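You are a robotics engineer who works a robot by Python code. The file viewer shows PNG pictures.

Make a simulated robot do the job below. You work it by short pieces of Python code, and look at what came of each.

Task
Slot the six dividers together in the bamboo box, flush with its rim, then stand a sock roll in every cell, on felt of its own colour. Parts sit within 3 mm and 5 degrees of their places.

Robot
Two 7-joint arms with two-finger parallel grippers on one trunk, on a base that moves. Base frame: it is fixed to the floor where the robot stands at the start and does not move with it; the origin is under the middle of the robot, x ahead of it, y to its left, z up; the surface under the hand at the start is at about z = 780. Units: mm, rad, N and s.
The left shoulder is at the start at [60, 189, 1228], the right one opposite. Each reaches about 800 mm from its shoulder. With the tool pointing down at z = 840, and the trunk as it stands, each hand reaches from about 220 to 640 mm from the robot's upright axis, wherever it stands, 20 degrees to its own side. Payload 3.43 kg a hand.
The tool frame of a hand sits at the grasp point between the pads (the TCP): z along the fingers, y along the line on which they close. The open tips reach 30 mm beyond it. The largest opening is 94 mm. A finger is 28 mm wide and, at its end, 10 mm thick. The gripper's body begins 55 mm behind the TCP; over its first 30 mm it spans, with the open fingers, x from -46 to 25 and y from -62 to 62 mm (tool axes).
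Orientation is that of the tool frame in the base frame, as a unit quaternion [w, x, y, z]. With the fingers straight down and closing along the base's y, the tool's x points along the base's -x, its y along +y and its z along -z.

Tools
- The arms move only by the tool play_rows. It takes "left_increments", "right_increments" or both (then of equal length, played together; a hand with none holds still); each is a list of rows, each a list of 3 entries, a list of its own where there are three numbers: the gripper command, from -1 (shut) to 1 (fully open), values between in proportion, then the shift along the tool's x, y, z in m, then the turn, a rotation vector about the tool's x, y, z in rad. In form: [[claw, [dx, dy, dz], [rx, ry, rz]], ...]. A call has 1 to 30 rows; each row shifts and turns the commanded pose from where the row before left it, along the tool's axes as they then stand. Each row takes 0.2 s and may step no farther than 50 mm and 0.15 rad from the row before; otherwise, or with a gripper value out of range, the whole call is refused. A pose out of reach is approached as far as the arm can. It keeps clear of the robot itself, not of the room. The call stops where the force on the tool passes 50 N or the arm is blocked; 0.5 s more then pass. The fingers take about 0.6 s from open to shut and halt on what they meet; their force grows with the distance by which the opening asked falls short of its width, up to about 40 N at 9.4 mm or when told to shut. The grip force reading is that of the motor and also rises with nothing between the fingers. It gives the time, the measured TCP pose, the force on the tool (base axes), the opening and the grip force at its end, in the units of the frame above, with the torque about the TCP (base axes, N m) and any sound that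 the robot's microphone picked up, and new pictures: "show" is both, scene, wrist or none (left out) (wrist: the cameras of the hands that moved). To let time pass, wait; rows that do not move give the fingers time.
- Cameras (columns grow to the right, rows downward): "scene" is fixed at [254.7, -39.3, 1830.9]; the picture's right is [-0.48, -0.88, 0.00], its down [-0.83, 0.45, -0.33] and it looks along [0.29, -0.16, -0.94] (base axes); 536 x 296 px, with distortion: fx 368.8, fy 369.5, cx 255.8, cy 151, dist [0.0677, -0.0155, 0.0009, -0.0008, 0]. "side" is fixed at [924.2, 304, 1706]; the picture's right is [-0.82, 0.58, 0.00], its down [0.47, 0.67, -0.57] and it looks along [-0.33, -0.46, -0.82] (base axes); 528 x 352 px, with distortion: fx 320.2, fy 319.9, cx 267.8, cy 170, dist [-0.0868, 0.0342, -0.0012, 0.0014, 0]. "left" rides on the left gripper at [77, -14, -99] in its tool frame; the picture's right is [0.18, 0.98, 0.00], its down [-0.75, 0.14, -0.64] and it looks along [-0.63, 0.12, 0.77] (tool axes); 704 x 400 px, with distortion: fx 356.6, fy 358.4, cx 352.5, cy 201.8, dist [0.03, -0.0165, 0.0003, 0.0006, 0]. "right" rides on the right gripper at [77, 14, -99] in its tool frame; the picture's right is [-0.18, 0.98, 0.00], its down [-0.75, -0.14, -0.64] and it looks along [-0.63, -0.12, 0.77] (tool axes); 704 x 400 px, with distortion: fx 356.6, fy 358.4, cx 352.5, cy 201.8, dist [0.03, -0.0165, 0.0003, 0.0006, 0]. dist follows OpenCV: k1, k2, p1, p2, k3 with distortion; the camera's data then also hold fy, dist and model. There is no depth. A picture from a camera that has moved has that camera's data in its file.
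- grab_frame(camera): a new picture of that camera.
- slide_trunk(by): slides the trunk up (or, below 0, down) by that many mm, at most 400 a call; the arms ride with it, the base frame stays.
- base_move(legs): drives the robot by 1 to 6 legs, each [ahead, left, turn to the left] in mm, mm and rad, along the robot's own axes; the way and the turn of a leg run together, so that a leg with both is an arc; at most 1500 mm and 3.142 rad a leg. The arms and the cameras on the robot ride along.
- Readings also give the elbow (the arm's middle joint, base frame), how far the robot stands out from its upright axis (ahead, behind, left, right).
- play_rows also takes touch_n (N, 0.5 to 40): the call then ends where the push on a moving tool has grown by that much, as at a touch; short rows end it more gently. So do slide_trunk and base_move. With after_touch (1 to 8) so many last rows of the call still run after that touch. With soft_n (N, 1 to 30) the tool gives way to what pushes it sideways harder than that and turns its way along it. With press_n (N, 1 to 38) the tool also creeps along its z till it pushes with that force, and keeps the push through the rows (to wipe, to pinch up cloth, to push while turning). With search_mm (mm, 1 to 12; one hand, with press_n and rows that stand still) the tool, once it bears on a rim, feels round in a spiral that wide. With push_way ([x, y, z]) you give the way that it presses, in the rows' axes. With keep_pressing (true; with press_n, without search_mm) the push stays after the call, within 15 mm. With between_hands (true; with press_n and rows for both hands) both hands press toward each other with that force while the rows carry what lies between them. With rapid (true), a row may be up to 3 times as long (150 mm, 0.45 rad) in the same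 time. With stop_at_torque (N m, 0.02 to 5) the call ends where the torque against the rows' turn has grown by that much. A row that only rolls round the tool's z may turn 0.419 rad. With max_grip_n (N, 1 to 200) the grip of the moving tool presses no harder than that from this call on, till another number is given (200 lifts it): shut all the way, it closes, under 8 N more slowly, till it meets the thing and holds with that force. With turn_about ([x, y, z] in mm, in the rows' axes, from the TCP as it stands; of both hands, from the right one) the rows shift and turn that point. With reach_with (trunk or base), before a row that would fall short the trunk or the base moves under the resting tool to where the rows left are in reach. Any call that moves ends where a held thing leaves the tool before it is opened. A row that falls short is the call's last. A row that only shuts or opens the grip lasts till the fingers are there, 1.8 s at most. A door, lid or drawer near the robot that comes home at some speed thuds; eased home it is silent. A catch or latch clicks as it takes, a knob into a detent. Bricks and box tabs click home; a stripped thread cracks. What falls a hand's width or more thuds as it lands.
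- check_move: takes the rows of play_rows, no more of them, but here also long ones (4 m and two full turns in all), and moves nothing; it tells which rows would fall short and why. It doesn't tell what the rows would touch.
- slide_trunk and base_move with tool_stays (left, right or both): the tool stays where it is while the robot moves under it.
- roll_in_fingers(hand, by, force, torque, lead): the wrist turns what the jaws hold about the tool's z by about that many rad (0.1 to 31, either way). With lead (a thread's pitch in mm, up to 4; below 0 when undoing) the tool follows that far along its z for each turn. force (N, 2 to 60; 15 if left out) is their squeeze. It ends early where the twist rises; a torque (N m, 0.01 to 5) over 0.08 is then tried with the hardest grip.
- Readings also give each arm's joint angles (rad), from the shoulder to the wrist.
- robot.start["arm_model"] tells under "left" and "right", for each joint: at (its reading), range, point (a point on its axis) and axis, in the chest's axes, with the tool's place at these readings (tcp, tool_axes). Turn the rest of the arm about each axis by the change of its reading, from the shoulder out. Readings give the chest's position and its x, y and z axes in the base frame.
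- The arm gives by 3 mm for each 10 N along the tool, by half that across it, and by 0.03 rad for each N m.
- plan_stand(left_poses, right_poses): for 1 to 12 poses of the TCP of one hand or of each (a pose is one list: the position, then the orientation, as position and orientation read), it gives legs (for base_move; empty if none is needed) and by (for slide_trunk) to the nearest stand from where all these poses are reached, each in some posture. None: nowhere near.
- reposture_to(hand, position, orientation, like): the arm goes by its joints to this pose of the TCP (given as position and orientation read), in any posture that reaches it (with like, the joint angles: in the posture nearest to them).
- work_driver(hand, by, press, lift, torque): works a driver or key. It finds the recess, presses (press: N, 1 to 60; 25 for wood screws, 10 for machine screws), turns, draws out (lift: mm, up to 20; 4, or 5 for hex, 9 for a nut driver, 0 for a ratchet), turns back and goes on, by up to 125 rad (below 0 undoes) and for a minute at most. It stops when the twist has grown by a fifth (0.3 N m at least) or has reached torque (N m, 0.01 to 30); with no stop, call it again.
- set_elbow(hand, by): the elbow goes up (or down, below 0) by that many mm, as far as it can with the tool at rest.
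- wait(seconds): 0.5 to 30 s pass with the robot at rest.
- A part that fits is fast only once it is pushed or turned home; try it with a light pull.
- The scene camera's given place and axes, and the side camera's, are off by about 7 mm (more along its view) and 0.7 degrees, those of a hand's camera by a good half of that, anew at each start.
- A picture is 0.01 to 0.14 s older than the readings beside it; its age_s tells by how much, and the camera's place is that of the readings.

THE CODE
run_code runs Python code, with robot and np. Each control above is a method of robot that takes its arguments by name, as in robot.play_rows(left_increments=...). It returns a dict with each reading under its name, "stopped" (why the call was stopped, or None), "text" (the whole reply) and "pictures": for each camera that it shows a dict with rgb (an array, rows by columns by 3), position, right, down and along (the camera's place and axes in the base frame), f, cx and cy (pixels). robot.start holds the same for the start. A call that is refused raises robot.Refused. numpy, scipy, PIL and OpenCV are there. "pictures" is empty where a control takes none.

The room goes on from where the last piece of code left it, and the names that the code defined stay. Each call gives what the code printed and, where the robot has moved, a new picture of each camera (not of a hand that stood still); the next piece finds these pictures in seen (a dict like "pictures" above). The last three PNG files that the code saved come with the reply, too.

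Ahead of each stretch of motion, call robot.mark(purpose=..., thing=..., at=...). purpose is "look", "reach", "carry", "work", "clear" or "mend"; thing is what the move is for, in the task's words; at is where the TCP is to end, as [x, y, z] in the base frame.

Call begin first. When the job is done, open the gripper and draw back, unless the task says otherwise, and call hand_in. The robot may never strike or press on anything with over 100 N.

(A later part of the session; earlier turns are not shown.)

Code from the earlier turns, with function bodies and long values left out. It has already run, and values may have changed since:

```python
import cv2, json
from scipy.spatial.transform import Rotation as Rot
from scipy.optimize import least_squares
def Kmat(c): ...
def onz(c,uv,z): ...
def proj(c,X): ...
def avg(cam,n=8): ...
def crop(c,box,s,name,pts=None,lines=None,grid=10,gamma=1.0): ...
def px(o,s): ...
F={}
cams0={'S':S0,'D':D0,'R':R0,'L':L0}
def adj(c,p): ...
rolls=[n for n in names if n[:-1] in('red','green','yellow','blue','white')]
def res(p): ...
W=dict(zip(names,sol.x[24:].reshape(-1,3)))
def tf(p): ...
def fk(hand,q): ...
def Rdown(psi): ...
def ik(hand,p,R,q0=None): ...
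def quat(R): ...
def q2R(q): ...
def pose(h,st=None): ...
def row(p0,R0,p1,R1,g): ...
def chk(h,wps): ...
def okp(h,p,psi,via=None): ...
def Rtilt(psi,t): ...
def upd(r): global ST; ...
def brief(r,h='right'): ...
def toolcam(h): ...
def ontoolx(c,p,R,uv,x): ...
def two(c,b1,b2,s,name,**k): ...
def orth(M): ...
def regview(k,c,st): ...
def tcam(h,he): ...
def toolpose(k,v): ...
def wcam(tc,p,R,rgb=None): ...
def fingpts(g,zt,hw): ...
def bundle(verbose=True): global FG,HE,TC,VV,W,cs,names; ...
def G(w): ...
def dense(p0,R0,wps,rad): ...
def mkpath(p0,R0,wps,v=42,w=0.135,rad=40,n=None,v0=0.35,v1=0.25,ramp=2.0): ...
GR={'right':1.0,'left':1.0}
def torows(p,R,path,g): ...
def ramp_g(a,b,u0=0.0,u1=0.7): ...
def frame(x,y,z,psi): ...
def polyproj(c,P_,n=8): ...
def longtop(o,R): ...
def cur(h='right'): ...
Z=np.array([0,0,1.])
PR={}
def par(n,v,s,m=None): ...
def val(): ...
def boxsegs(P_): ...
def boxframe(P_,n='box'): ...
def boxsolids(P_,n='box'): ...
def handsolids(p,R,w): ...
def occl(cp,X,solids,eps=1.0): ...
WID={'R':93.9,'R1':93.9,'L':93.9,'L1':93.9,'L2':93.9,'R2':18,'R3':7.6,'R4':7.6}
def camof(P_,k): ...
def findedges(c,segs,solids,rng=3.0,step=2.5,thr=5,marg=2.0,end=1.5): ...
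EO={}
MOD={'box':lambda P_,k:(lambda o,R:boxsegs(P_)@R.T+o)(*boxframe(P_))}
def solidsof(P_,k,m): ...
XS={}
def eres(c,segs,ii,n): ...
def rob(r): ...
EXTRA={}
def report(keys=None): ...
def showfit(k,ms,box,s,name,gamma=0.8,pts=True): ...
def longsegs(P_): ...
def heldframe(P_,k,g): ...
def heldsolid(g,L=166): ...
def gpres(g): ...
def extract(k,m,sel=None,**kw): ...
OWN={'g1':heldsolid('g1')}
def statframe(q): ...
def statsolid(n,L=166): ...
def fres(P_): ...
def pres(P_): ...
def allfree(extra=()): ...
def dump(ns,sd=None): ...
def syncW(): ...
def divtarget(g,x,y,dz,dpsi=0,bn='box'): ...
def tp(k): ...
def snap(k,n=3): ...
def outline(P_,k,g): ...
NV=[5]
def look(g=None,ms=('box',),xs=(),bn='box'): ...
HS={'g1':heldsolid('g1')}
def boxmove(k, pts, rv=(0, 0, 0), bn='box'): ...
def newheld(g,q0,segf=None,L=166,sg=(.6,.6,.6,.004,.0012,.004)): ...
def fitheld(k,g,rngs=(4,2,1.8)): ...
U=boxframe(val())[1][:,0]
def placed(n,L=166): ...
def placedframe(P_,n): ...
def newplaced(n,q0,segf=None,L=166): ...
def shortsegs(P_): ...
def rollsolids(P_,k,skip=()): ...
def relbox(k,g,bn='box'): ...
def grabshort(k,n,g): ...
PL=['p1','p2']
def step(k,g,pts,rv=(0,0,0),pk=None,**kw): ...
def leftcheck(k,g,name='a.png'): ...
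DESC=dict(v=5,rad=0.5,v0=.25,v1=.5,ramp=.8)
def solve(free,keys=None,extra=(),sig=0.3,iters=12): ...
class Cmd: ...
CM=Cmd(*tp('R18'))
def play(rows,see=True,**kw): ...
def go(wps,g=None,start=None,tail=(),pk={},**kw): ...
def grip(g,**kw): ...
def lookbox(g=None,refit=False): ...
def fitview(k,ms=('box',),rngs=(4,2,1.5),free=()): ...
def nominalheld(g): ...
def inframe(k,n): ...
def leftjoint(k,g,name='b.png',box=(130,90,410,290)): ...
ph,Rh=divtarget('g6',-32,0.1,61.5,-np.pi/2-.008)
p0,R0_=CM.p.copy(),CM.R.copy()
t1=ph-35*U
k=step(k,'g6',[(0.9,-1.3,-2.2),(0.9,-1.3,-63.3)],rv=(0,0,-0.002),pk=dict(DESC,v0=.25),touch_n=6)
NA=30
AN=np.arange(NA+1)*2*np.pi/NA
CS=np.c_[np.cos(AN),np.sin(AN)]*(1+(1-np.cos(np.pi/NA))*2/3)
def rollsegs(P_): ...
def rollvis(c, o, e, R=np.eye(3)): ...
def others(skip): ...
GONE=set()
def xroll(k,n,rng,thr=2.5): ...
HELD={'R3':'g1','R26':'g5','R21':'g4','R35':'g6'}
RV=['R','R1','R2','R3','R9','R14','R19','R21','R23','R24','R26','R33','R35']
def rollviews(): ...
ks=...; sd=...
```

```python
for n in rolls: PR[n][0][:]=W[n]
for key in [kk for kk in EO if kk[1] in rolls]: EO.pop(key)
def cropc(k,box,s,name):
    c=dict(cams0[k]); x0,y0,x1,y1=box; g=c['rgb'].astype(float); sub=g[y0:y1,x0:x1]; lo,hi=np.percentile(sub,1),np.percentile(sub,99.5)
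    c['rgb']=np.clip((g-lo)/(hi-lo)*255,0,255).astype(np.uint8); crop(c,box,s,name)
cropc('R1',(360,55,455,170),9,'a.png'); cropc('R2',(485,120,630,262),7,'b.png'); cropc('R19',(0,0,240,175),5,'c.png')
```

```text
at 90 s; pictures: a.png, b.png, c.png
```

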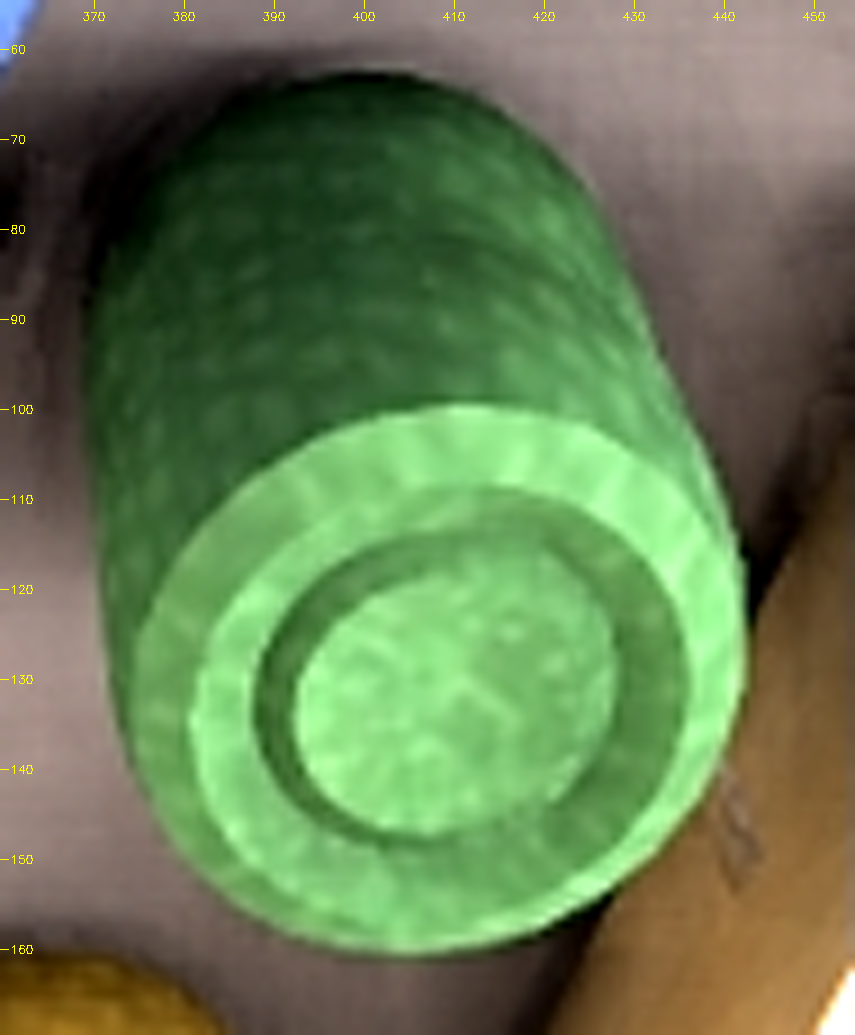

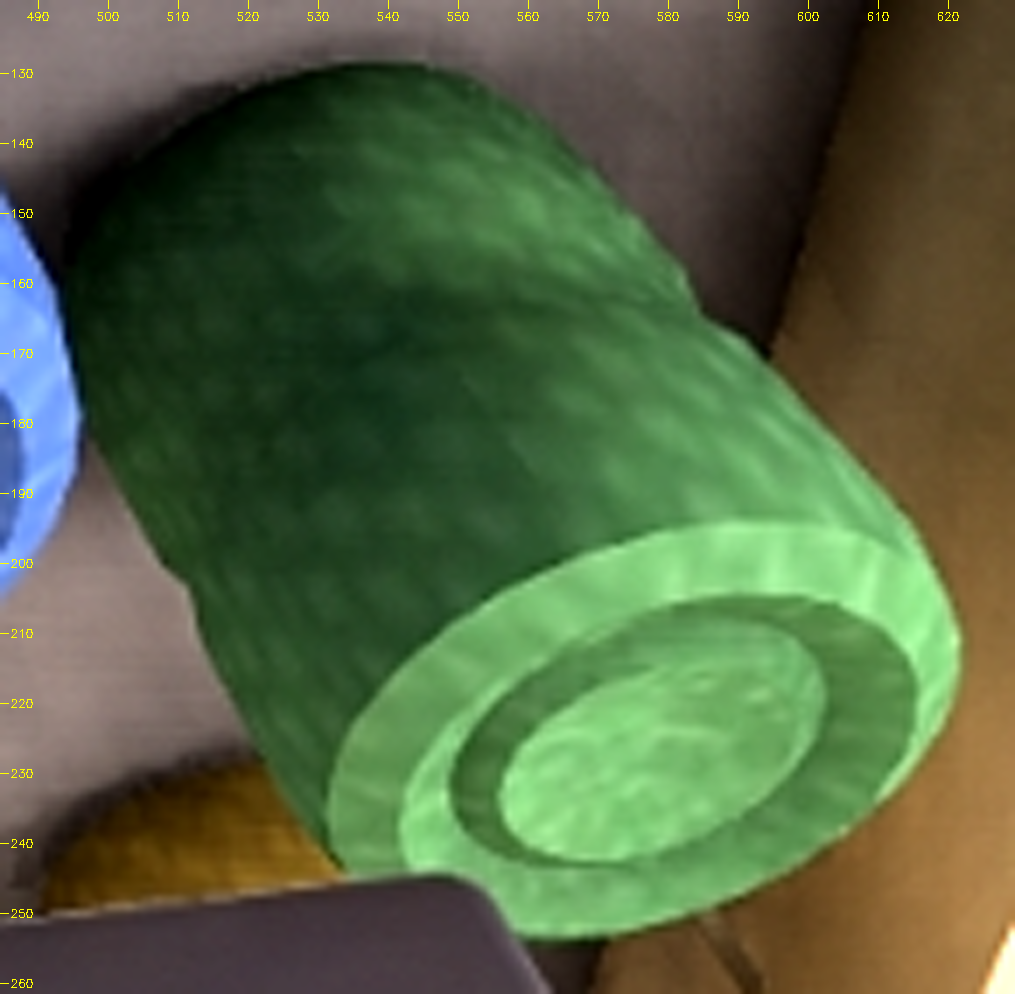

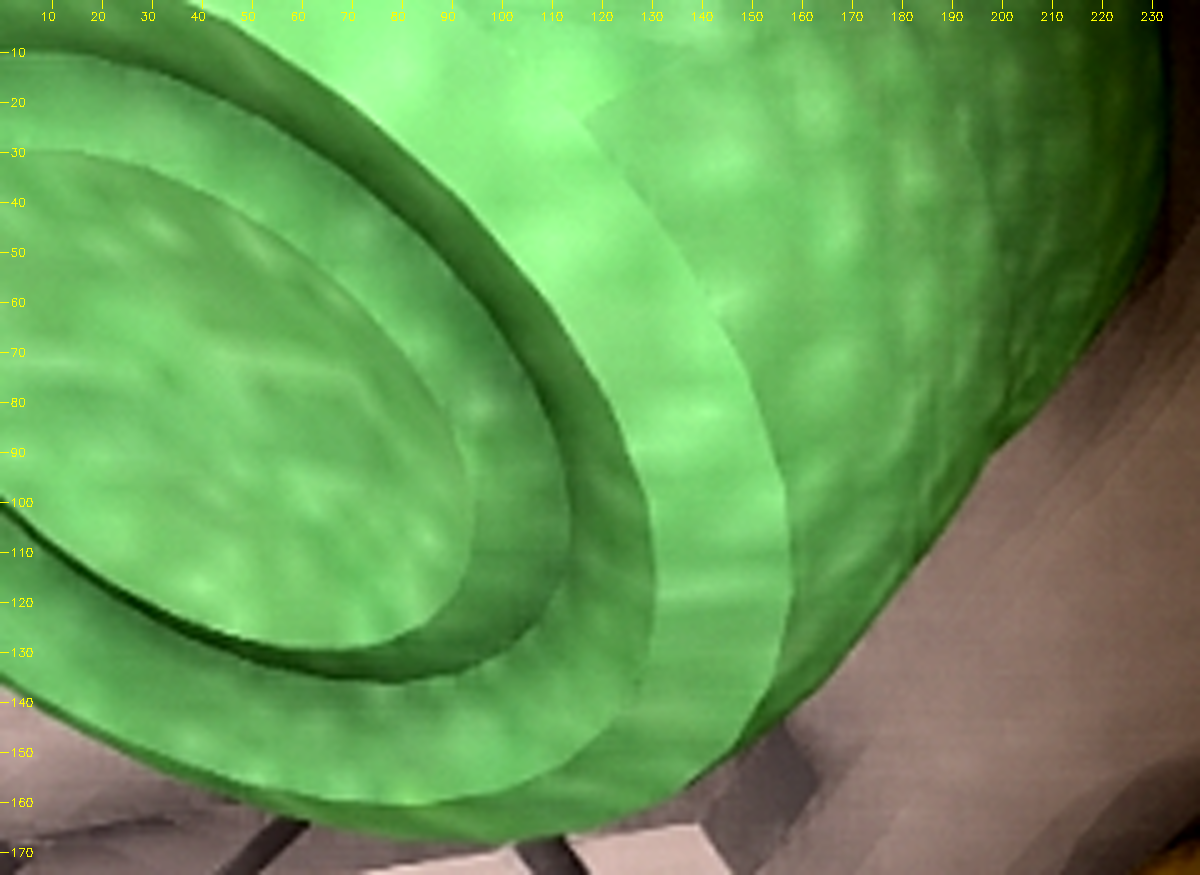

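```python
fa=px((360,55),9); fb=px((485,120),7); fc=px((0,0),5)
MP=[('R1',0,[fa(*p) for p in[(295,715),(425,835),(618,665),(380,592),(330,800),(560,790)]]),('R1',1,[fa(*p) for p in[(254,700),(400,846),(440,530),(300,590)]]),
 ('R1',2,[fa(*p) for p in[(190,715),(470,487),(690,680),(560,875),(260,560),(620,545)]]),('R1',3,[fa(*p) for p in[(133,700),(465,405),(400,955),(745,660),(240,490),(660,480)]]),
 ('R2',0,[fb(*p) for p in[(499,795),(600,860),(827,695),(620,678),(760,810)]]),('R2',1,[fb(*p) for p in[(449,785),(600,866),(520,680)]]),
 ('R2',2,[fb(*p) for p in[(399,825),(760,594),(917,705),(560,941),(520,672),(800,865)]]),('R2',3,[fb(*p) for p in[(329,815),(780,521),(962,650),(500,600)]]),
 ('R19',0,[fc(*p) for p in[(40,151),(474,510),(310,648),(280,235),(120,592)]]),('R19',1,[fc(*p) for p in[(50,52),(571,530),(385,684),(380,205)]]),
 ('R19',2,[fc(*p) for p in[(657,560),(400,805),(480,215),(150,757)]]),('R19',3,[fc(*p) for p in[(792,570),(500,842),(690,270)]])]
def f(x):
    r=[]
    for v,i,uv in MP:
        c=camof(val(),v); p=onz(c,np.array(uv),x[2]-([0,*x[7:10]][i])); r.append(np.linalg.norm(p[:,:2]-x[:2],axis=1)-x[3+i])
    return np.concatenate(r)
so=least_squares(f,[670,-466,861.5,11,13.5,17,21,3,0,3]); print(so.x,np.abs(so.fun).max(),so.fun.std())
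PR['rd'][0][:]=PR['rd'][1][:]=so.x[3:]; PR['rd'][2][:]=.3
dz=so.x[2]-W['green2'][2]; print(dz, so.x[:2]-W['green2'][:2])
for n in rolls: PR[n][0][2]=PR[n][1][2]=so.x[2]
def rollvis(c,o,e,R=np.eye(3)):
    ring=e[:,0].astype(int)//NA; a=(e[:,0]%NA+.5)*2*np.pi/NA; d=(c['position']-o)@R; sl=(np.cos(a)*d[0]+np.sin(a)*d[1])/d[2]
    return ~(((ring==1)&(sl<-0.6))|((ring==3)&(sl<-0.9)))
for rng,sg,thr in((4,1.2,5),(2.5,.6,4),(1.6,.4,4)):
    ks=[(v,n) for v,n in rollviews() if xroll(v,n,rng,thr)]
    sd=solve((['rd'] if rng<4 else [])+['heS','heD']+rolls+['vR9','vR26'],ks+[('S','box'),('D','box'),('R9','r2')],['rz','rp'],sig=sg)
dump(['rd']+rolls,sd); print([(n,(PR[n][0]-W[n]).round(1).tolist()) for n in rolls]); report(ks)
showfit('R26',['green1','yellow1','blue1'],(0,40,320,310),4,'a.png'); XS['R14']=[]; showfit('R14',['red3','yellow2'],(0,0,600,200),2,'b.png')
```

```text
[ 670.228 -467.488  861.891   11.455   13.917   18.96    23.443    2.345   -0.914    2.073] 2.235692948499251 0.5739342222134978
0.7939108623791071 [ 0.186 -1.274]
rd [10.95   13.9157 18.8932 23.3801  2.0373 -0.9857  2.0422] [0.0107 0.0118 0.0107 0.0115 0.0267 0.0216 0.0218]
red1 [ 832.4956 -429.0448  861.7242] [0.1767 0.2383 0.1083]
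green1 [ 760.1495 -383.9651  861.919 ] [0.0344 0.0217 0.0335]
yellow1 [ 756.1672 -509.6917  861.8348] [0.08   0.1071 0.0729]
blue1 [ 744.4116 -598.053   861.7352] [0.1353 0.1427 0.0954]
green2 [ 670.6871 -467.898   861.5326] [0.0206 0.0378 0.0456]
blue2 [ 602.2478 -510.2822  861.6194] [0.0613 0.0407 0.0866]
white1 [ 655.7812 -317.7691  861.7313] [0.0589 0.0561 0.0522]
white2 [ 619.2914 -399.1204  861.6987] [0.0705 0.0641 0.1063]
blue3 [ 544.7364 -467.4564  861.7474] [0.0353 0.0159 0.0493]
red2 [ 573.9501 -282.7318  861.72  ] [0.0387 0.0835 0.077 ]
yellow2 [ 522.7923 -373.2928  861.6688] [0.0504 0.0178 0.0618]
white3 [ 493.217  -225.0923  861.7126] [0.8492 0.8657 0.1086]
red3 [ 460.271  -314.402   861.6226] [0.013  0.0302 0.0506]
green3 [ 396.145  -364.2691  861.7078] [0.0816 0.077  0.1067]
yellow3 [ 356.0639 -436.3215  861.7167] [0.8793 0.9544 0.1087]
[('red1', [0.5, -1.7, 0.5]), ('green1', [1.8, -1.6, -0.6]), ('yellow1', [0.2, -2.1, 0.6]), ('blue1', [0.8, -1.2, 0.4]), ('green2', [0.6, -1.7, 0.4]), ('blue2', [-0.2, -0.6, 0.4]), ('white1', [-0.0, -1.3, 0.5]), ('white2', [-0.2, -1.5, 0.5]), ('blue3', [0.7, -1.0, 0.5]), ('red2', [0.0, 0.0, 0.4]), ('yellow2', [0.4, -0.6, -0.8]), ('white3', [-0.1, -0.2, 0.5]), ('red3', [-0.6, -0.5, 0.5]), ('green3', [0.2, -1.3, 0.5]), ('yellow3', [-0.2, -0.7, 0.5])]
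R blue3 110 med|r| 0.25  >0.7px 0.09
R red2 56 med|r| 0.49  >0.7px 0.32
R red3 172 med|r| 0.47  >0.7px 0.11
R green3 171 med|r| 0.09  >0.7px 0.02
R1 yellow1 113 med|r| 0.28  >0.7px 0.11
R1 blue1 96 med|r| 0.10  >0.7px 0.06
R1 green2 169 med|r| 0.60  >0.7px 0.36
R1 blue2 204 med|r| 0.10  >0.7px 0.02
R1 white1 203 med|r| 0.10  >0.7px 0.08
R1 white2 201 med|r| 0.09  >0.7px 0.02
R2 green2 111 med|r| 0.68  >0.7px 0.47
R2 blue2 175 med|r| 0.12  >0.7px 0.03
R2 blue3 312 med|r| 0.62  >0.7px 0.43
R3 blue3 616 med|r| 0.19  >0.7px 0.02
R9 blue3 316 med|r| 0.14  >0.7px 0.02
R14 yellow2 418 med|r| 0.13  >0.7px 0.03
R14 red3 561 med|r| 0.14  >0.7px 0.02
R19 green1 385 med|r| 0.30  >0.7px 0.23
R19 green2 370 med|r| 0.14  >0.7px 0.01
R21 white1 83 med|r| 0.11  >0.7px 0.05
R23 green1 216 med|r| 0.43  >0.7px 0.18
R23 yellow1 86 med|r| 0.20  >0.7px 0.03
R24 green1 204 med|r| 0.40  >0.7px 0.15
R26 red1 47 med|r| 0.10  >0.7px 0.02
R26 green1 194 med|r| 0.13  >0.7px 0.05
R26 yellow1 131 med|r| 0.15  >0.7px 0.10
R26 blue1 110 med|r| 0.17  >0.7px 0.06
R33 red2 132 med|r| 0.64  >0.7px 0.45
at 90 s; pictures: a.png, b.png
```

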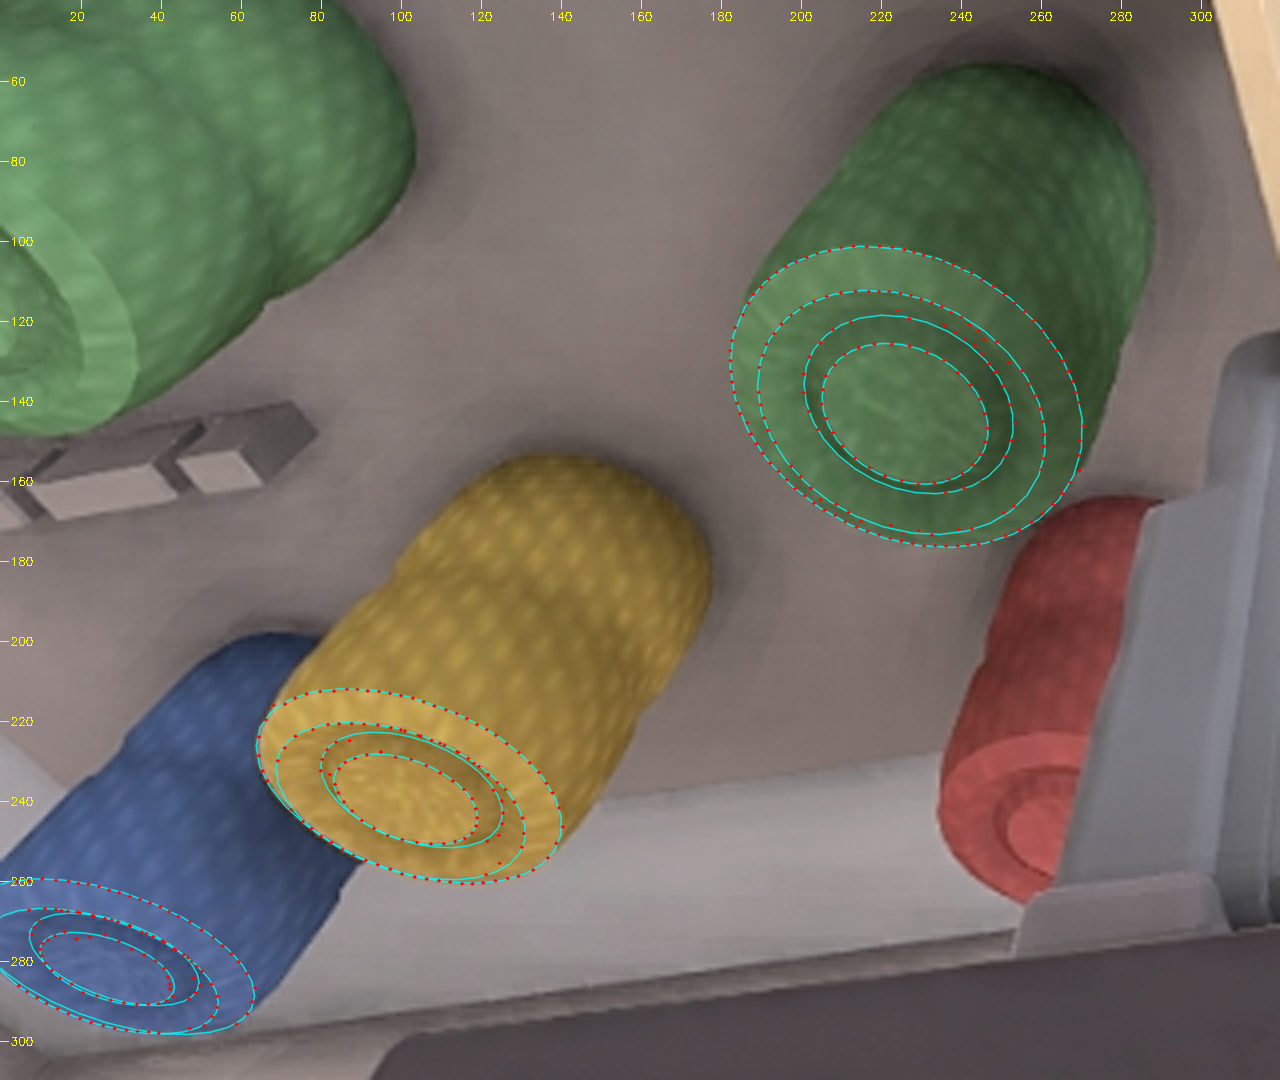

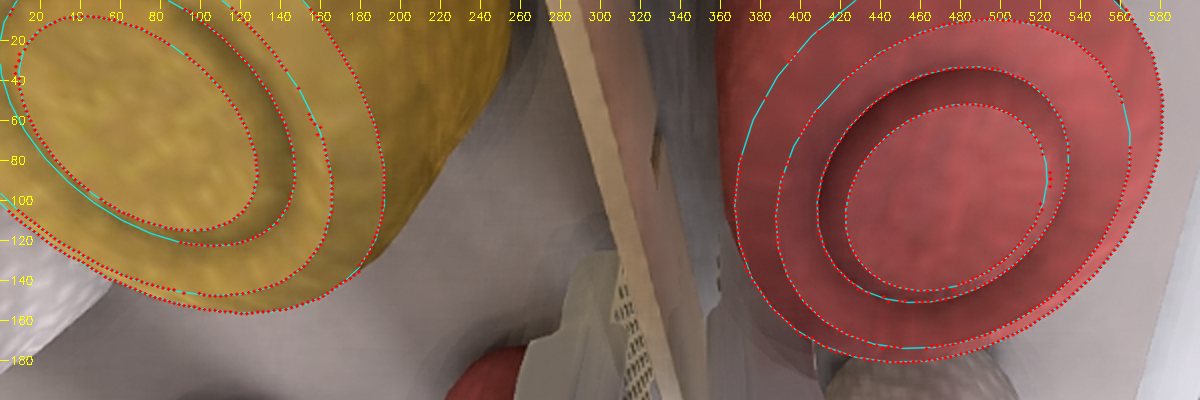

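```python
for n in rolls: W[n]=PR[n][0].copy(); PR[n][1][:]=PR[n][0]
PR['rd'][0][:]=[11,14,19,23.45,2,-1,2]
newplaced('p6',[-32.5,0,0,-np.pi/2,0],shortsegs,92.5); PL.append('p6')
COL=dict(white=-128,blue=-64,green=0,yellow=64,red=128)
def cell(col,y):
    o,Rb=boxframe(val()); return o+Rb@np.array([COL[col],y,0.])
ZG=876.3; ZC=970; PSIP=PR['box'][0][3]-np.pi/4
def clear(p,psi,obst,w):
    R=Rdown(psi); m=99
    for q in obst:
        d=(q-p)@R; dx=max(abs(d[0])-14,0); dy=max(abs(d[1])-(w/2+10.5),0) if abs(d[1])>w/2 else w/2-abs(d[1]); m=min(m,np.hypot(dx,dy)-25)
    return m
ORDER=[('white3',-64),('green3',-64),('yellow3',0),('red3',64),('yellow2',64),('blue3',0),('white2',0),('blue2',64),('green2',0),('green1',64),('white1',64),('red2',0),('red1',-64),('yellow1',-64),('blue1',-64)]
left=list(rolls); PLAN={}
for i,(n,y) in enumerate(ORDER):
    left.remove(n); sh=np.array([0,0,0]) if i<11 else np.array([100,0,0])
    ay=np.arctan2(W[n][1]+189.5,W[n][0]-283.7-sh[0]); best=None
    for a in np.radians(np.arange(-60,61,5)):
        cl=clear(W[n],a,[W[m] for m in left],66); sc=min(cl,14)-4*abs(a-0.2)
        if best is None or sc>best[0]:
            p=np.r_[W[n][:2],ZG]-sh
            if chk('right',[(p*[1,1,0]+[0,0,ZC],Rdown(a)),(p,Rdown(a))])['text'].startswith('every'): best=(sc,a,cl)
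    c_=cell(n[:-1],y); p=np.r_[c_[:2],ZG]-sh
    t=chk('right',[(p*[1,1,0]+[0,0,ZC],Rdown(PSIP)),(p,Rdown(PSIP))])['text']
    PLAN[n]=(best[1] if best else None,y); print(n,y,None if not best else (round(np.degrees(best[1])),round(best[2],1)),c_.round(),t[:150])
```

```text
white3 -64 (10, np.float64(26.5)) [ 718. -142.  842.] every row is in reach
green3 -64 (10, np.float64(18.2)) [760. -21. 842.] every row is in reach
yellow3 0 (10, 99) [720.  61. 842.] every row is in reach
red3 64 (10, np.float64(20.1)) [681. 142. 842.] every row is in reach
yellow2 64 (10, np.float64(28.0)) [660.  81. 842.] every row is in reach
blue3 0 (5, np.float64(14.8)) [679. -61. 842.] every row is in reach
white2 0 (10, np.float64(16.3)) [ 658. -121.  842.] every row is in reach
blue2 64 (10, np.float64(35.8)) [618. -40. 842.] every row is in reach
green2 0 (10, np.float64(39.2)) [700.   0. 842.] every row is in reach
green1 64 (10, np.float64(26.2)) [639.  21. 842.] every row is in reach
white1 64 (10, np.float64(35.7)) [ 597. -100.  842.] every row is in reach
red2 0 (10, 99) [741. 121. 842.] every row is in reach
red1 -64 (10, np.float64(53.5)) [802. 100. 842.] every row is in reach
yellow1 -64 (10, np.float64(18.4)) [781.  40. 842.] every row is in reach
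blue1 -64 (10, 99) [739. -81. 842.] every row is in reach
at 90 s; pictures: scene, side
```

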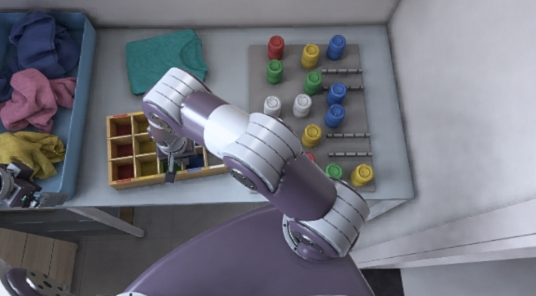

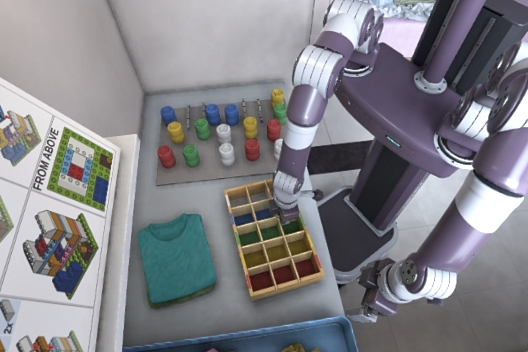

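```python
def mkpath(p0,R0,wps,v=42,w=0.135,rad=40,n=None,v0=0.35,v1=0.25,ramp=2.0,ramp1=None):
    pts,us,sl=dense(p0,R0,wps,rad); Rs=sl(us); ramp1=ramp1 or ramp
    ds=np.maximum(np.linalg.norm(np.diff(pts,axis=0),axis=1)/v,(Rs[:-1].inv()*Rs[1:]).magnitude()/w)+1e-9
    s=np.r_[0,np.cumsum(ds)]; S_=s[-1]; sm=(s[1:]+s[:-1])/2
    sp=np.minimum(1,np.minimum(np.sqrt(v0**2+sm/ramp*(1-v0**2)),np.sqrt(v1**2+(S_-sm)/ramp1*(1-v1**2))))
    T=np.r_[0,np.cumsum(ds/sp)]; n=n or max(1,int(np.ceil(T[-1]-1e-3)))
    tt=np.linspace(0,T[-1],n+1)[1:]
    Pn=np.c_[[np.interp(tt,T,pts[:,i]) for i in range(3)]].T; un=np.interp(tt,T,us)
    return [(Pn[i],sl(un[i]).as_matrix(),un[i]) for i in range(n)]
def newview():
    NV[0]+=1; k='R%d'%NV[0]; snap(k,2); XS[k]=[]; return k
def seeroll(k,n,rngs=(7,4,2,1.6),zs=.5):
    PR[n][1][:]=PR[n][0]; PR[n][2][:]=[3,3,zs]
    for rng in rngs:
        m=xroll(k,n,rng,4)
        if m: solve([n],[(k,n)],sig=rng/4)
    ii,nn,w,_=EO[k,n]; r=eres(camof(val(),k),MOD[n](val(),k),ii,nn)
    p,R=tp(k); off=R.T@(PR[n][0]-p)
    print('  roll',n,'in tool',off.round(1),'pts',len(r),'med %.2f'%np.median(abs(r))); return off,np.median(abs(r))
def reachroll(n,zup=None):
    p0,R0_=CM.p.copy(),CM.R.copy(); tg=np.r_[W[n][:2],ZG]; Rg=Rdown(PLAN[n][0]); g0=GR['right']
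    robot.mark(purpose='reach',thing=n[:-1]+' sock roll',at=tg.round().tolist())
    go([(np.r_[p0[:2],zup or 918],R0_),(np.r_[tg[:2],922],Rg),(tg,Rg)],g=lambda i,N,u:g0+(G(66)-g0)*float(np.clip((u-1.05)/.4,0,1)),pk=dict(rad=20,v=46,v0=.3,v1=.15,ramp1=4))
    k=newview(); off,q=seeroll(k,n); return k,off,q
robot.mark(purpose='clear',thing='last short divider',at=(CM.p+[0,0,85]).round().tolist())
grip(G(18))
k,off,q=reachroll('white3')
showfit(k,['white3'],(180,0,520,280),3,'a.png')
```

```text
t 90.7 stop: None | pos [638.5, -14.6, 833.7] [0.0, 0.166, 0.986, 0.0] F [1.3, 0.6, -0.2] T [-0.02, -0.01, -0.01] w 18.4 g 0.1
t 93.8 stop: None | pos [493.8, -226.1, 874.6] [0.0, -0.083, 0.997, -0.001] F [-0.9, 0.2, -0.1] T [-0.02, -0.02, 0.0] w 66.3 g 0.0
   actual-cmd [-0.4 -0.6 -1.4] [-0.0019  0.0005 -0.0065]
  roll white3 in tool [-0.   0.2 13.7] pts 313 med 0.11
at 94 s; pictures: scene, right, side, a.png
```

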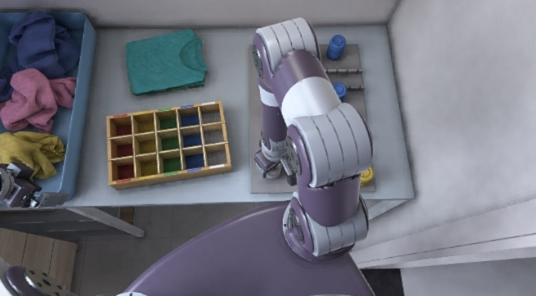

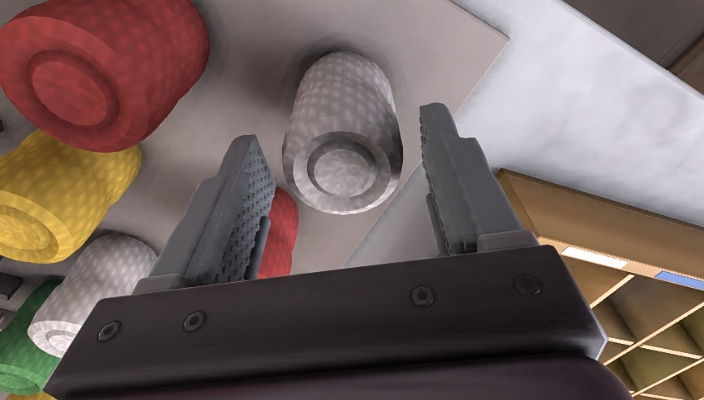

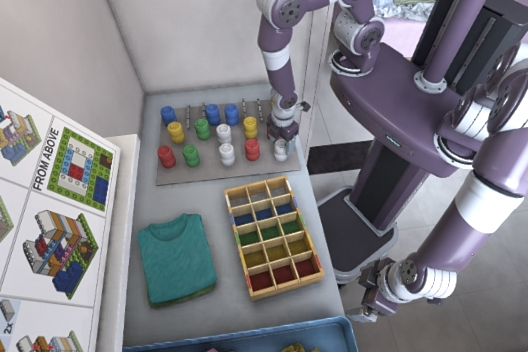

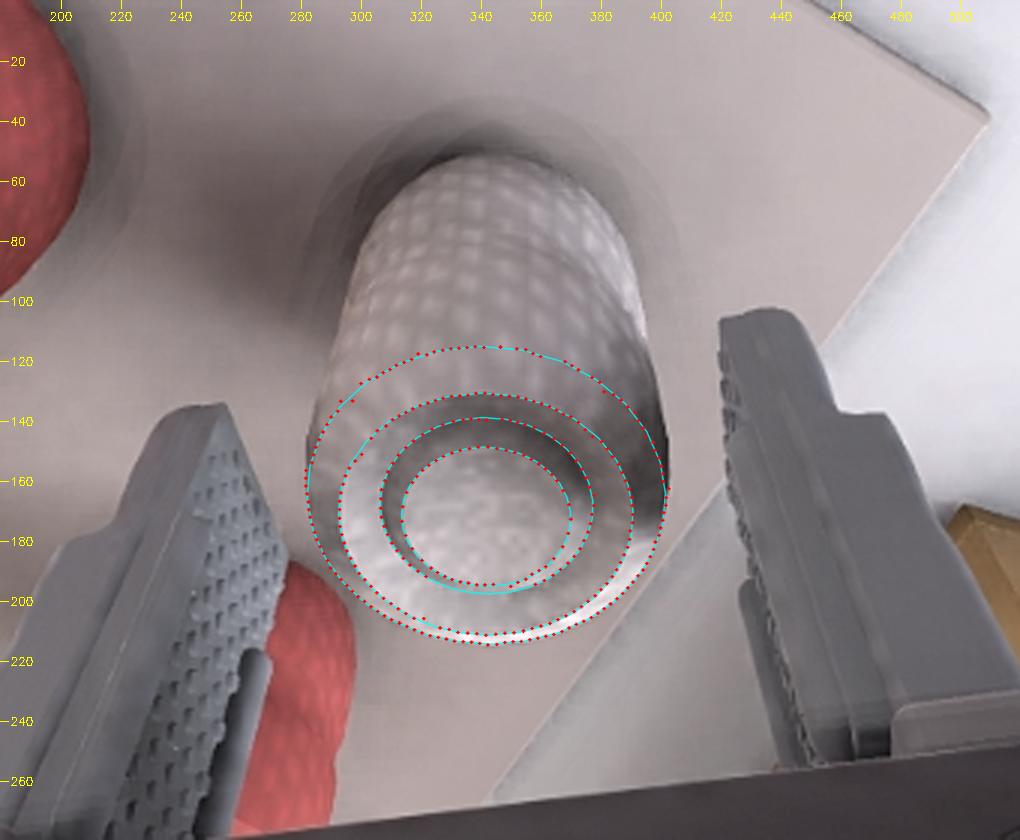

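```python
ZTOP=862.3
def placepose(n,off,dz):
    c_=cell(n[:-1],PLAN[n][1]); R=Rdown(PSIP); return np.r_[c_[:2],ZTOP+dz]-R@off,R
def seeheld(n,off):
    k=newview(); p,R=tp(k); PR[n][0][:]=p+R@off; o2,q=seeroll(k,n,rngs=(4,2,1.6),zs=1.)
    ob,Rb=boxframe(val()); base=PR[n][0]+R[:,2]*40; e=(base-cell(n[:-1],PLAN[n][1]))@Rb; e[2]=PR[n][0][2]-ZTOP
    print('  off its cell (box axes)',e.round(1)); return k,o2,e,q
def gripcarry(n,off,dz=5):
    r=grip(-1,max_grip_n=15); assert 40<r['right_gripper_width']<54
    GONE.add(n); off=off*[1,0,1]
    p0,R0_=CM.p.copy(),CM.R.copy(); pp,Rp=placepose(n,off,dz)
    robot.mark(purpose='carry',thing=n[:-1]+' sock roll',at=(pp-dz*Z).round().tolist())
    go([(np.r_[p0[:2],ZC],R0_),(np.r_[pp[:2],ZC],Rp),(pp,Rp)],pk=dict(rad=22,v=46,v0=.3,v1=.15,ramp1=8 if dz<30 else 3))
    return seeheld(n,off)
n='white3'; k,off,e,q=gripcarry(n,off,dz=66)
showfit(k,[n,'box']+PL,(0,0,704,280),2,'a.png',pts=False)
D1=avg('side',4); crop(D1,(205,150,315,240),8,'b.png')
```

```text
t 95.8 stop: None | pos [493.0, -226.9, 874.7] [0.001, -0.088, 0.996, -0.003] F [0.9, -0.6, 1.3] T [-0.01, -0.01, 0.02] w 48.3 g 11.9
t 98.6 stop: None | pos [717.5, -142.9, 938.9] [0.004, -0.223, 0.975, 0.0] F [-0.9, -0.7, 0.6] T [0.02, -0.02, 0.03] w 48.3 g 11.5
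   actual-cmd [-1.1 -1.1 -2.6] [-0.0003 -0.0061 -0.0041]
  roll white3 in tool [ 0.2 -0.4 13.8] pts 196 med 0.73
  off its cell (box axes) [-1.8  0.3 63.3]
at 99 s; pictures: scene, right, side, a.png, b.png
```

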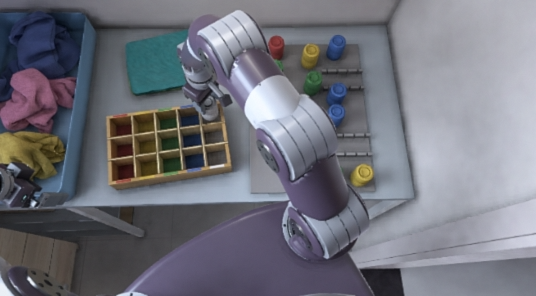

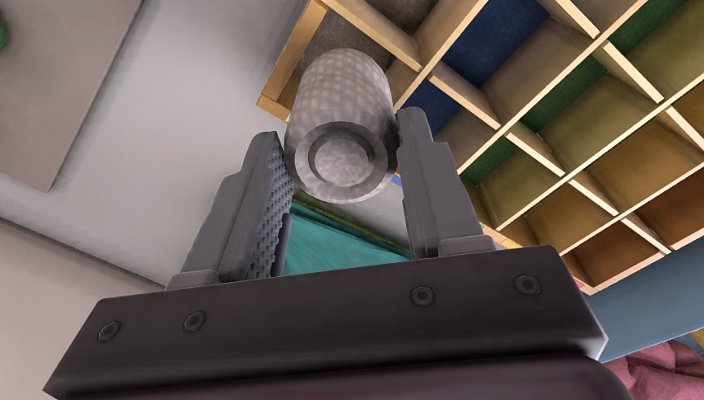

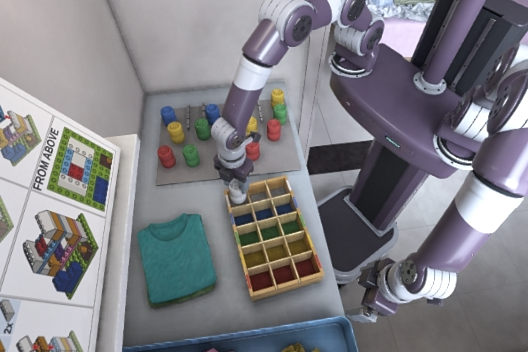

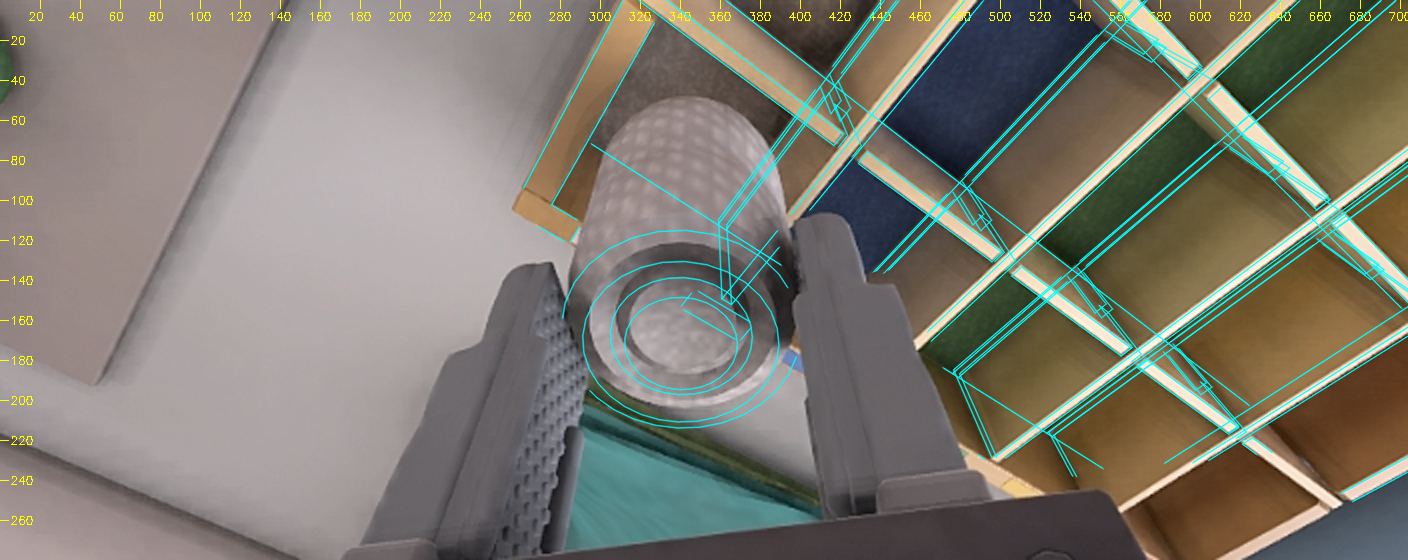

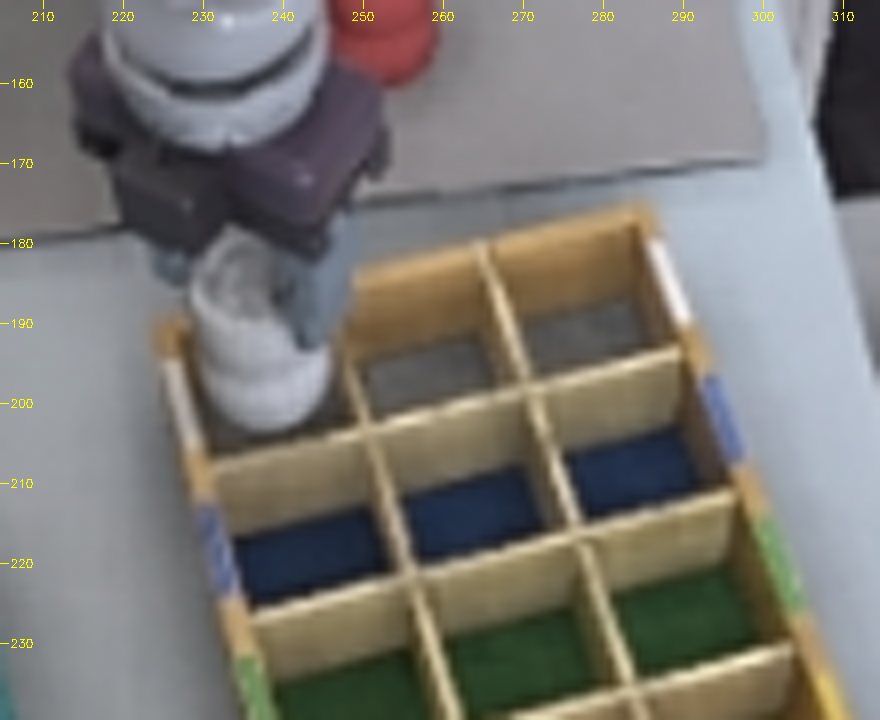

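```python
def coarse(k,n,off,dx=6,dz=(-3,14)):
    # search the roll's place in the hand by ring contrast
    c=camof(val(),k); p,R=tp(k); g=c['rgb'].astype(np.float32); g=cv2.GaussianBlur(g,(0,0),1.0)
    gx=cv2.Sobel(g,cv2.CV_32F,1,0)/8; gy=cv2.Sobel(g,cv2.CV_32F,0,1)/8; S_=rollsegs(val()); best=(-1,None)
    for a in np.arange(-dx,dx+.1,.6):
      for b in (-.8,0,.8):
        for z in np.arange(dz[0],dz[1],.8):
            o=off+[a,b,z]; X=S_+p+R@o; u0=proj(c,X[:,0]); u1=proj(c,X[:,1]); m=((u0+u1)/2).astype(np.float32); t=u1-u0; t/=np.linalg.norm(t,axis=1)[:,None]
            ax=cv2.remap(gx,m[None,:,0],m[None,:,1],cv2.INTER_LINEAR)[0]; ay=cv2.remap(gy,m[None,:,0],m[None,:,1],cv2.INTER_LINEAR)[0]
            s=np.minimum(np.linalg.norm(ax*-t[:,1:2]+ay*t[:,:1],axis=1),10).mean()
            if s>best[0]: best=(s,o)
    return best
b=coarse(k,n,np.array([0,0,13.7])); print(b)
p,R=tp(k); PR[n][0][:]=p+R@b[1]; off,q=seeroll(k,n,rngs=(3,2,1.6),zs=2)
showfit(k,[n],(250,30,440,230),5,'a.png'); crop(cams0[k],(250,30,440,230),5,'b.png',gamma=.8)
```

```text
(np.float64(8.203564851968016), array([ 0.6,  0. , 20.3]))
  roll white3 in tool [ 0.  -0.2 21.2] pts 273 med 0.16
at 99 s; pictures: a.png, b.png
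```

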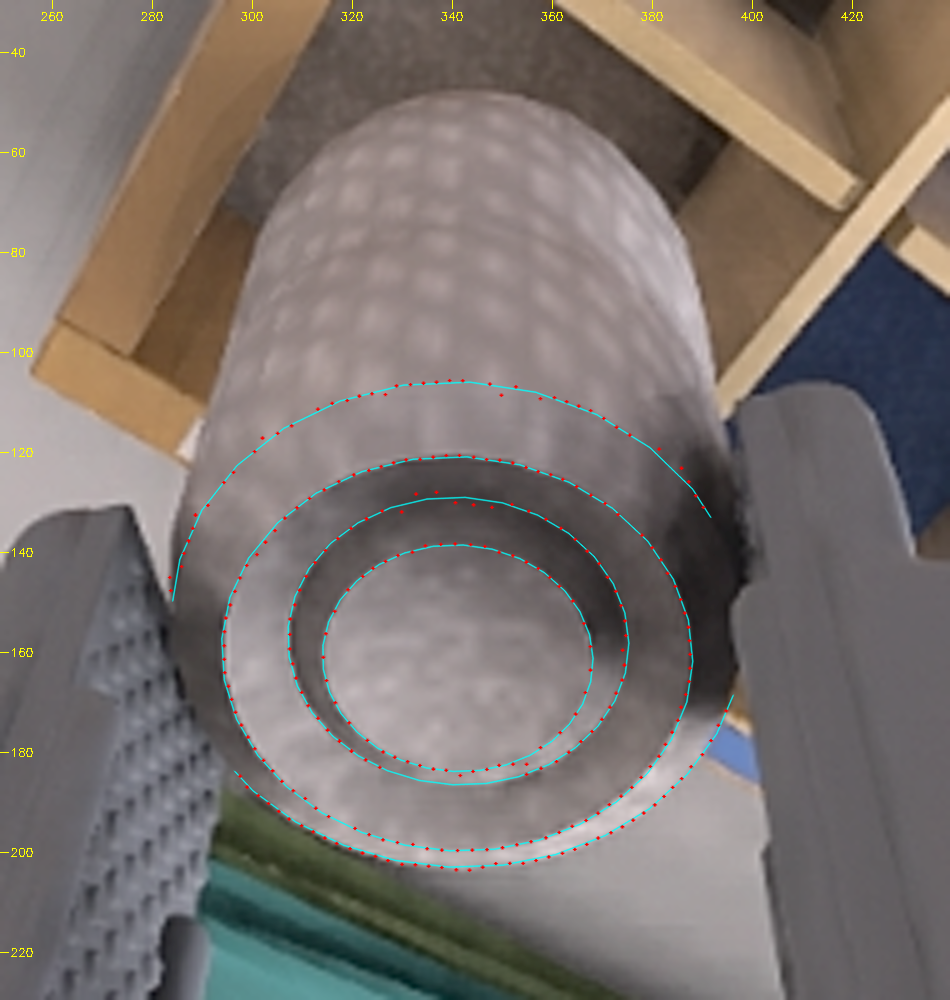

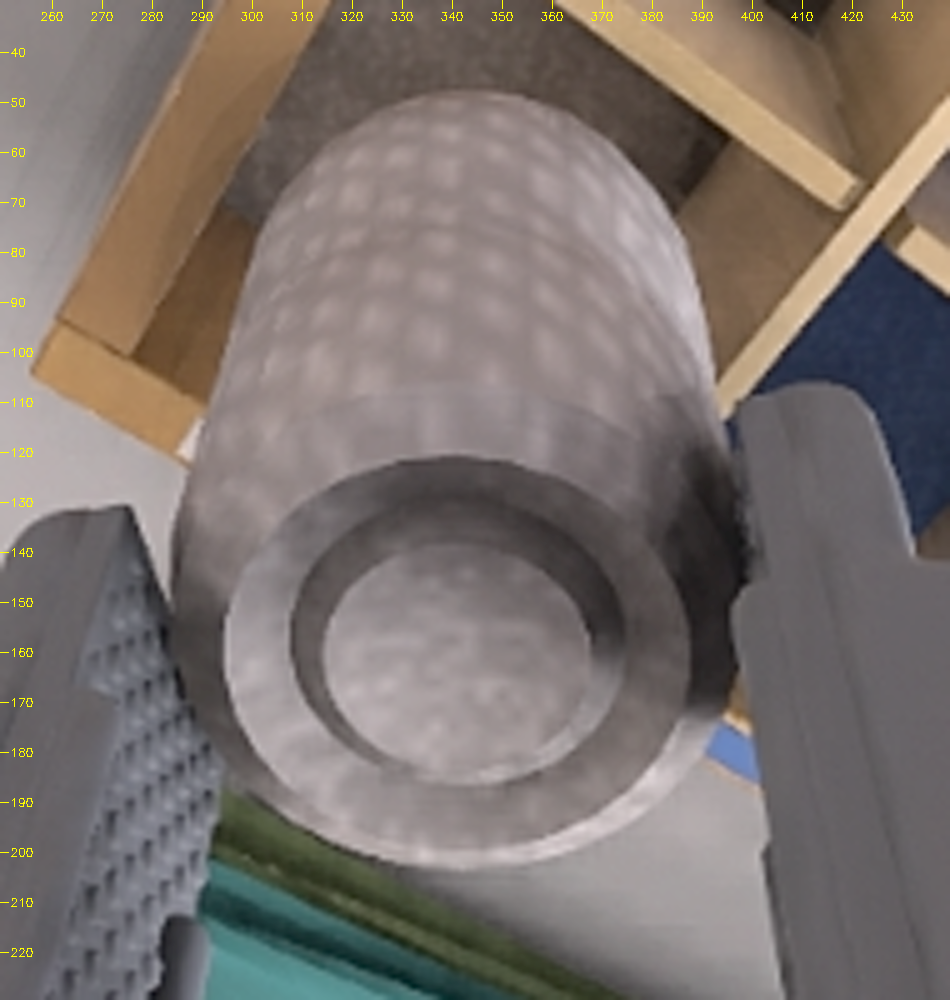

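```python
def seeheld(n,off,search=True):
    k=newview(); p,R=tp(k)
    if search: off=coarse(k,n,off,dx=2.4,dz=(-2.4,10))[1]
    PR[n][0][:]=p+R@off; o2,q=seeroll(k,n,rngs=(3,2,1.6),zs=2.)
    ob,Rb=boxframe(val()); base=PR[n][0]+R[:,2]*40; e=(base-cell(n[:-1],PLAN[n][1]))@Rb; e[2]=PR[n][0][2]-ZTOP
    print('  off its cell (box axes)',e.round(1)); return k,o2,e,q
pp,Rp=placepose(n,off,4)
r=go([(np.r_[pp[:2],CM.p[2]-6],Rp),(pp,Rp)],pk=dict(rad=3,v=16,v0=.4,v1=.3,ramp=1,ramp1=1.5))
k,off,e,q=seeheld(n,off)
```

```text
t 100.2 stop: None | pos [718.8, -144.1, 884.7] [0.004, -0.223, 0.975, -0.001] F [0.5, -0.1, -0.6] T [-0.01, 0.0, -0.01] w 48.3 g 11.7
   actual-cmd [ 0.4 -1.9 -2. ] [-0.0016 -0.0078 -0.0033]
  roll white3 in tool [ 0.  -0.2 21.2] pts 271 med 0.16
  off its cell (box axes) [-1.6 -1.4  2.1]
at 100 s; pictures: scene, right, side
```

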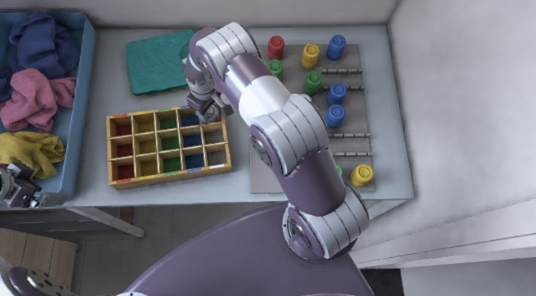

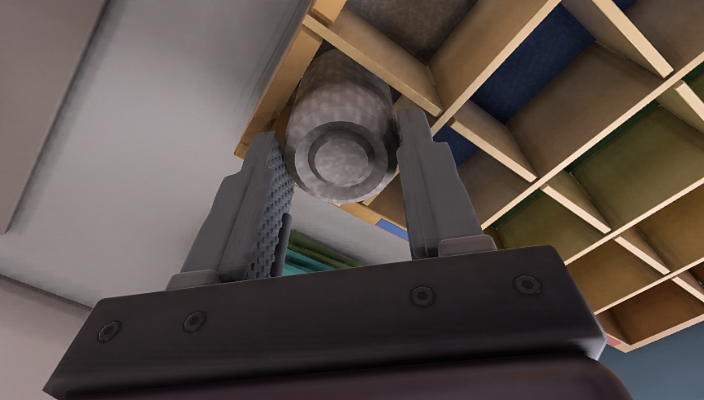

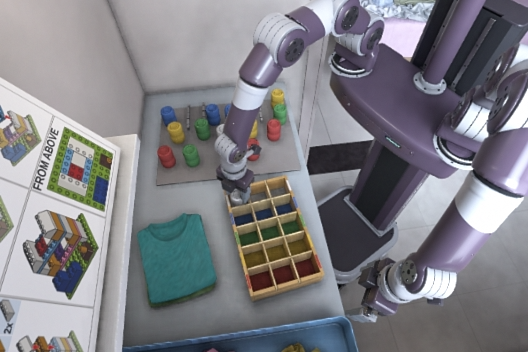

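```python
INBOX=[]
def rollbody(o,R=np.eye(3)): return [(o,R@Rot.from_euler('z',a).as_matrix(),np.array([-24.5,-11,-75]),np.array([24.5,11,1.5])) for a in np.arange(4)*np.pi/4]
def seeheld(n,off,search=True):
    k=newview(); p,R=tp(k)
    if search: off=coarse(k,n,off,dx=2.4,dz=(-2.4,10))[1]
    return evalheld(k,n,off)
def evalheld(k,n,off):
    p,R=tp(k)
    XS[k]=[OWN[m] for m in PL]+[lambda P_,kk,o=p+R@off,L=list(INBOX):[s for q in [o]+[P_[m] for m in L] for s in rollbody(q)]]
    for i,rng in enumerate((3,2,1.5)):
        ks=[(k,m) for m in ['box']+PL if extract(k,m,rng=rng)]
        solve(['v'+k],ks,sig=(.9,.6,.45)[i])
    rr=np.concatenate([eres(camof(val(),k),MOD[m](val(),k),*EO[k,m][:2]) for _,m in ks])
    p,R=tp(k); PR[n][0][:]=p+R@off; o2,q=seeroll(k,n,rngs=(3,2,1.6),zs=2.)
    ob,Rb=boxframe(val()); base=PR[n][0]+R[:,2]*40; e=(base-cell(n[:-1],PLAN[n][1]))@Rb; e[2]=PR[n][0][2]-ZTOP
    print('  view shift',PR['v'+k][0][:3].round(1),'n',len(rr),'med %.2f'%np.median(abs(rr)),'| off its cell (box axes)',e.round(1)); return k,o2,e,q
def setdown(n,k,off,e,gain=.8):
    d=-e*gain
    go(boxmove(k,[(d[0],d[1],-max(e[2]-1,0.3)*.7),(d[0],d[1],-e[2]-1.5)]),start=tp(k),pk=dict(v=3,rad=.5,v0=.7,v1=.7,ramp=.5),touch_n=2.5)
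    return seeheld(n,off,search=False)
def release(n,off):
    robot.mark(purpose='clear',thing=n[:-1]+' sock roll',at=np.r_[CM.p[:2],918].round().tolist())
    grip(G(62),max_grip_n=200); k,o,e,q=seeheld(n,off,search=False); INBOX.append(n); RES[n]=e; return k,o,e,q
RES={}
k,off,e,q=evalheld(k,n,off)
k,off,e,q=setdown(n,k,off,e)
if np.hypot(*e[:2])<2 and e[2]<1.5: k,off,e,q=release(n,off)
showfit(k,[n,'box']+PL,(0,0,704,280),2,'a.png',pts=False)
```

```text
roll white3 in tool [ 0.  -0.2 21.2] pts 271 med 0.15
  view shift [-0.3  0.6  0.4] n 1257 med 0.18 | off its cell (box axes) [-1.2 -1.   2.5]
t 101.4 stop: stopped in row 2 (right hand): the force on the tool changed by as much as was asked; the commanded pose now lies on the row's line, as far along as the tool got | pos [718.4, -141.9, 883.0] [0.001, -0.224, 0.975, -0.002] F [0.3, -0.7, 0.5] T [-0.04, 0.01, -0.02] w 48.3 g 11.6
   actual-cmd [ 0.3 -0.9 -0. ] [-0.0017 -0.0019 -0.0034]
  roll white3 in tool [-0.2 -0.2 21.4] pts 276 med 0.13
  view shift [-0.1  0.6  0.2] n 1253 med 0.23 | off its cell (box axes) [ 0.4  0.1 -0.3]
t 102.0 stop: None | pos [717.9, -142.1, 882.5] [-0.001, -0.224, 0.975, -0.002] F [0.4, 0.1, 0.5] T [0.01, -0.01, -0.02] w 62.3 g 0.0
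  roll white3 in tool [-1.8 -0.6 21.6] pts 297 med 0.12
  view shift [-0.   0.6  0.2] n 1152 med 0.22 | off its cell (box axes) [ 0.9 -0.8 -0.9]
at 102 s; pictures: scene, right, side, a.png
```

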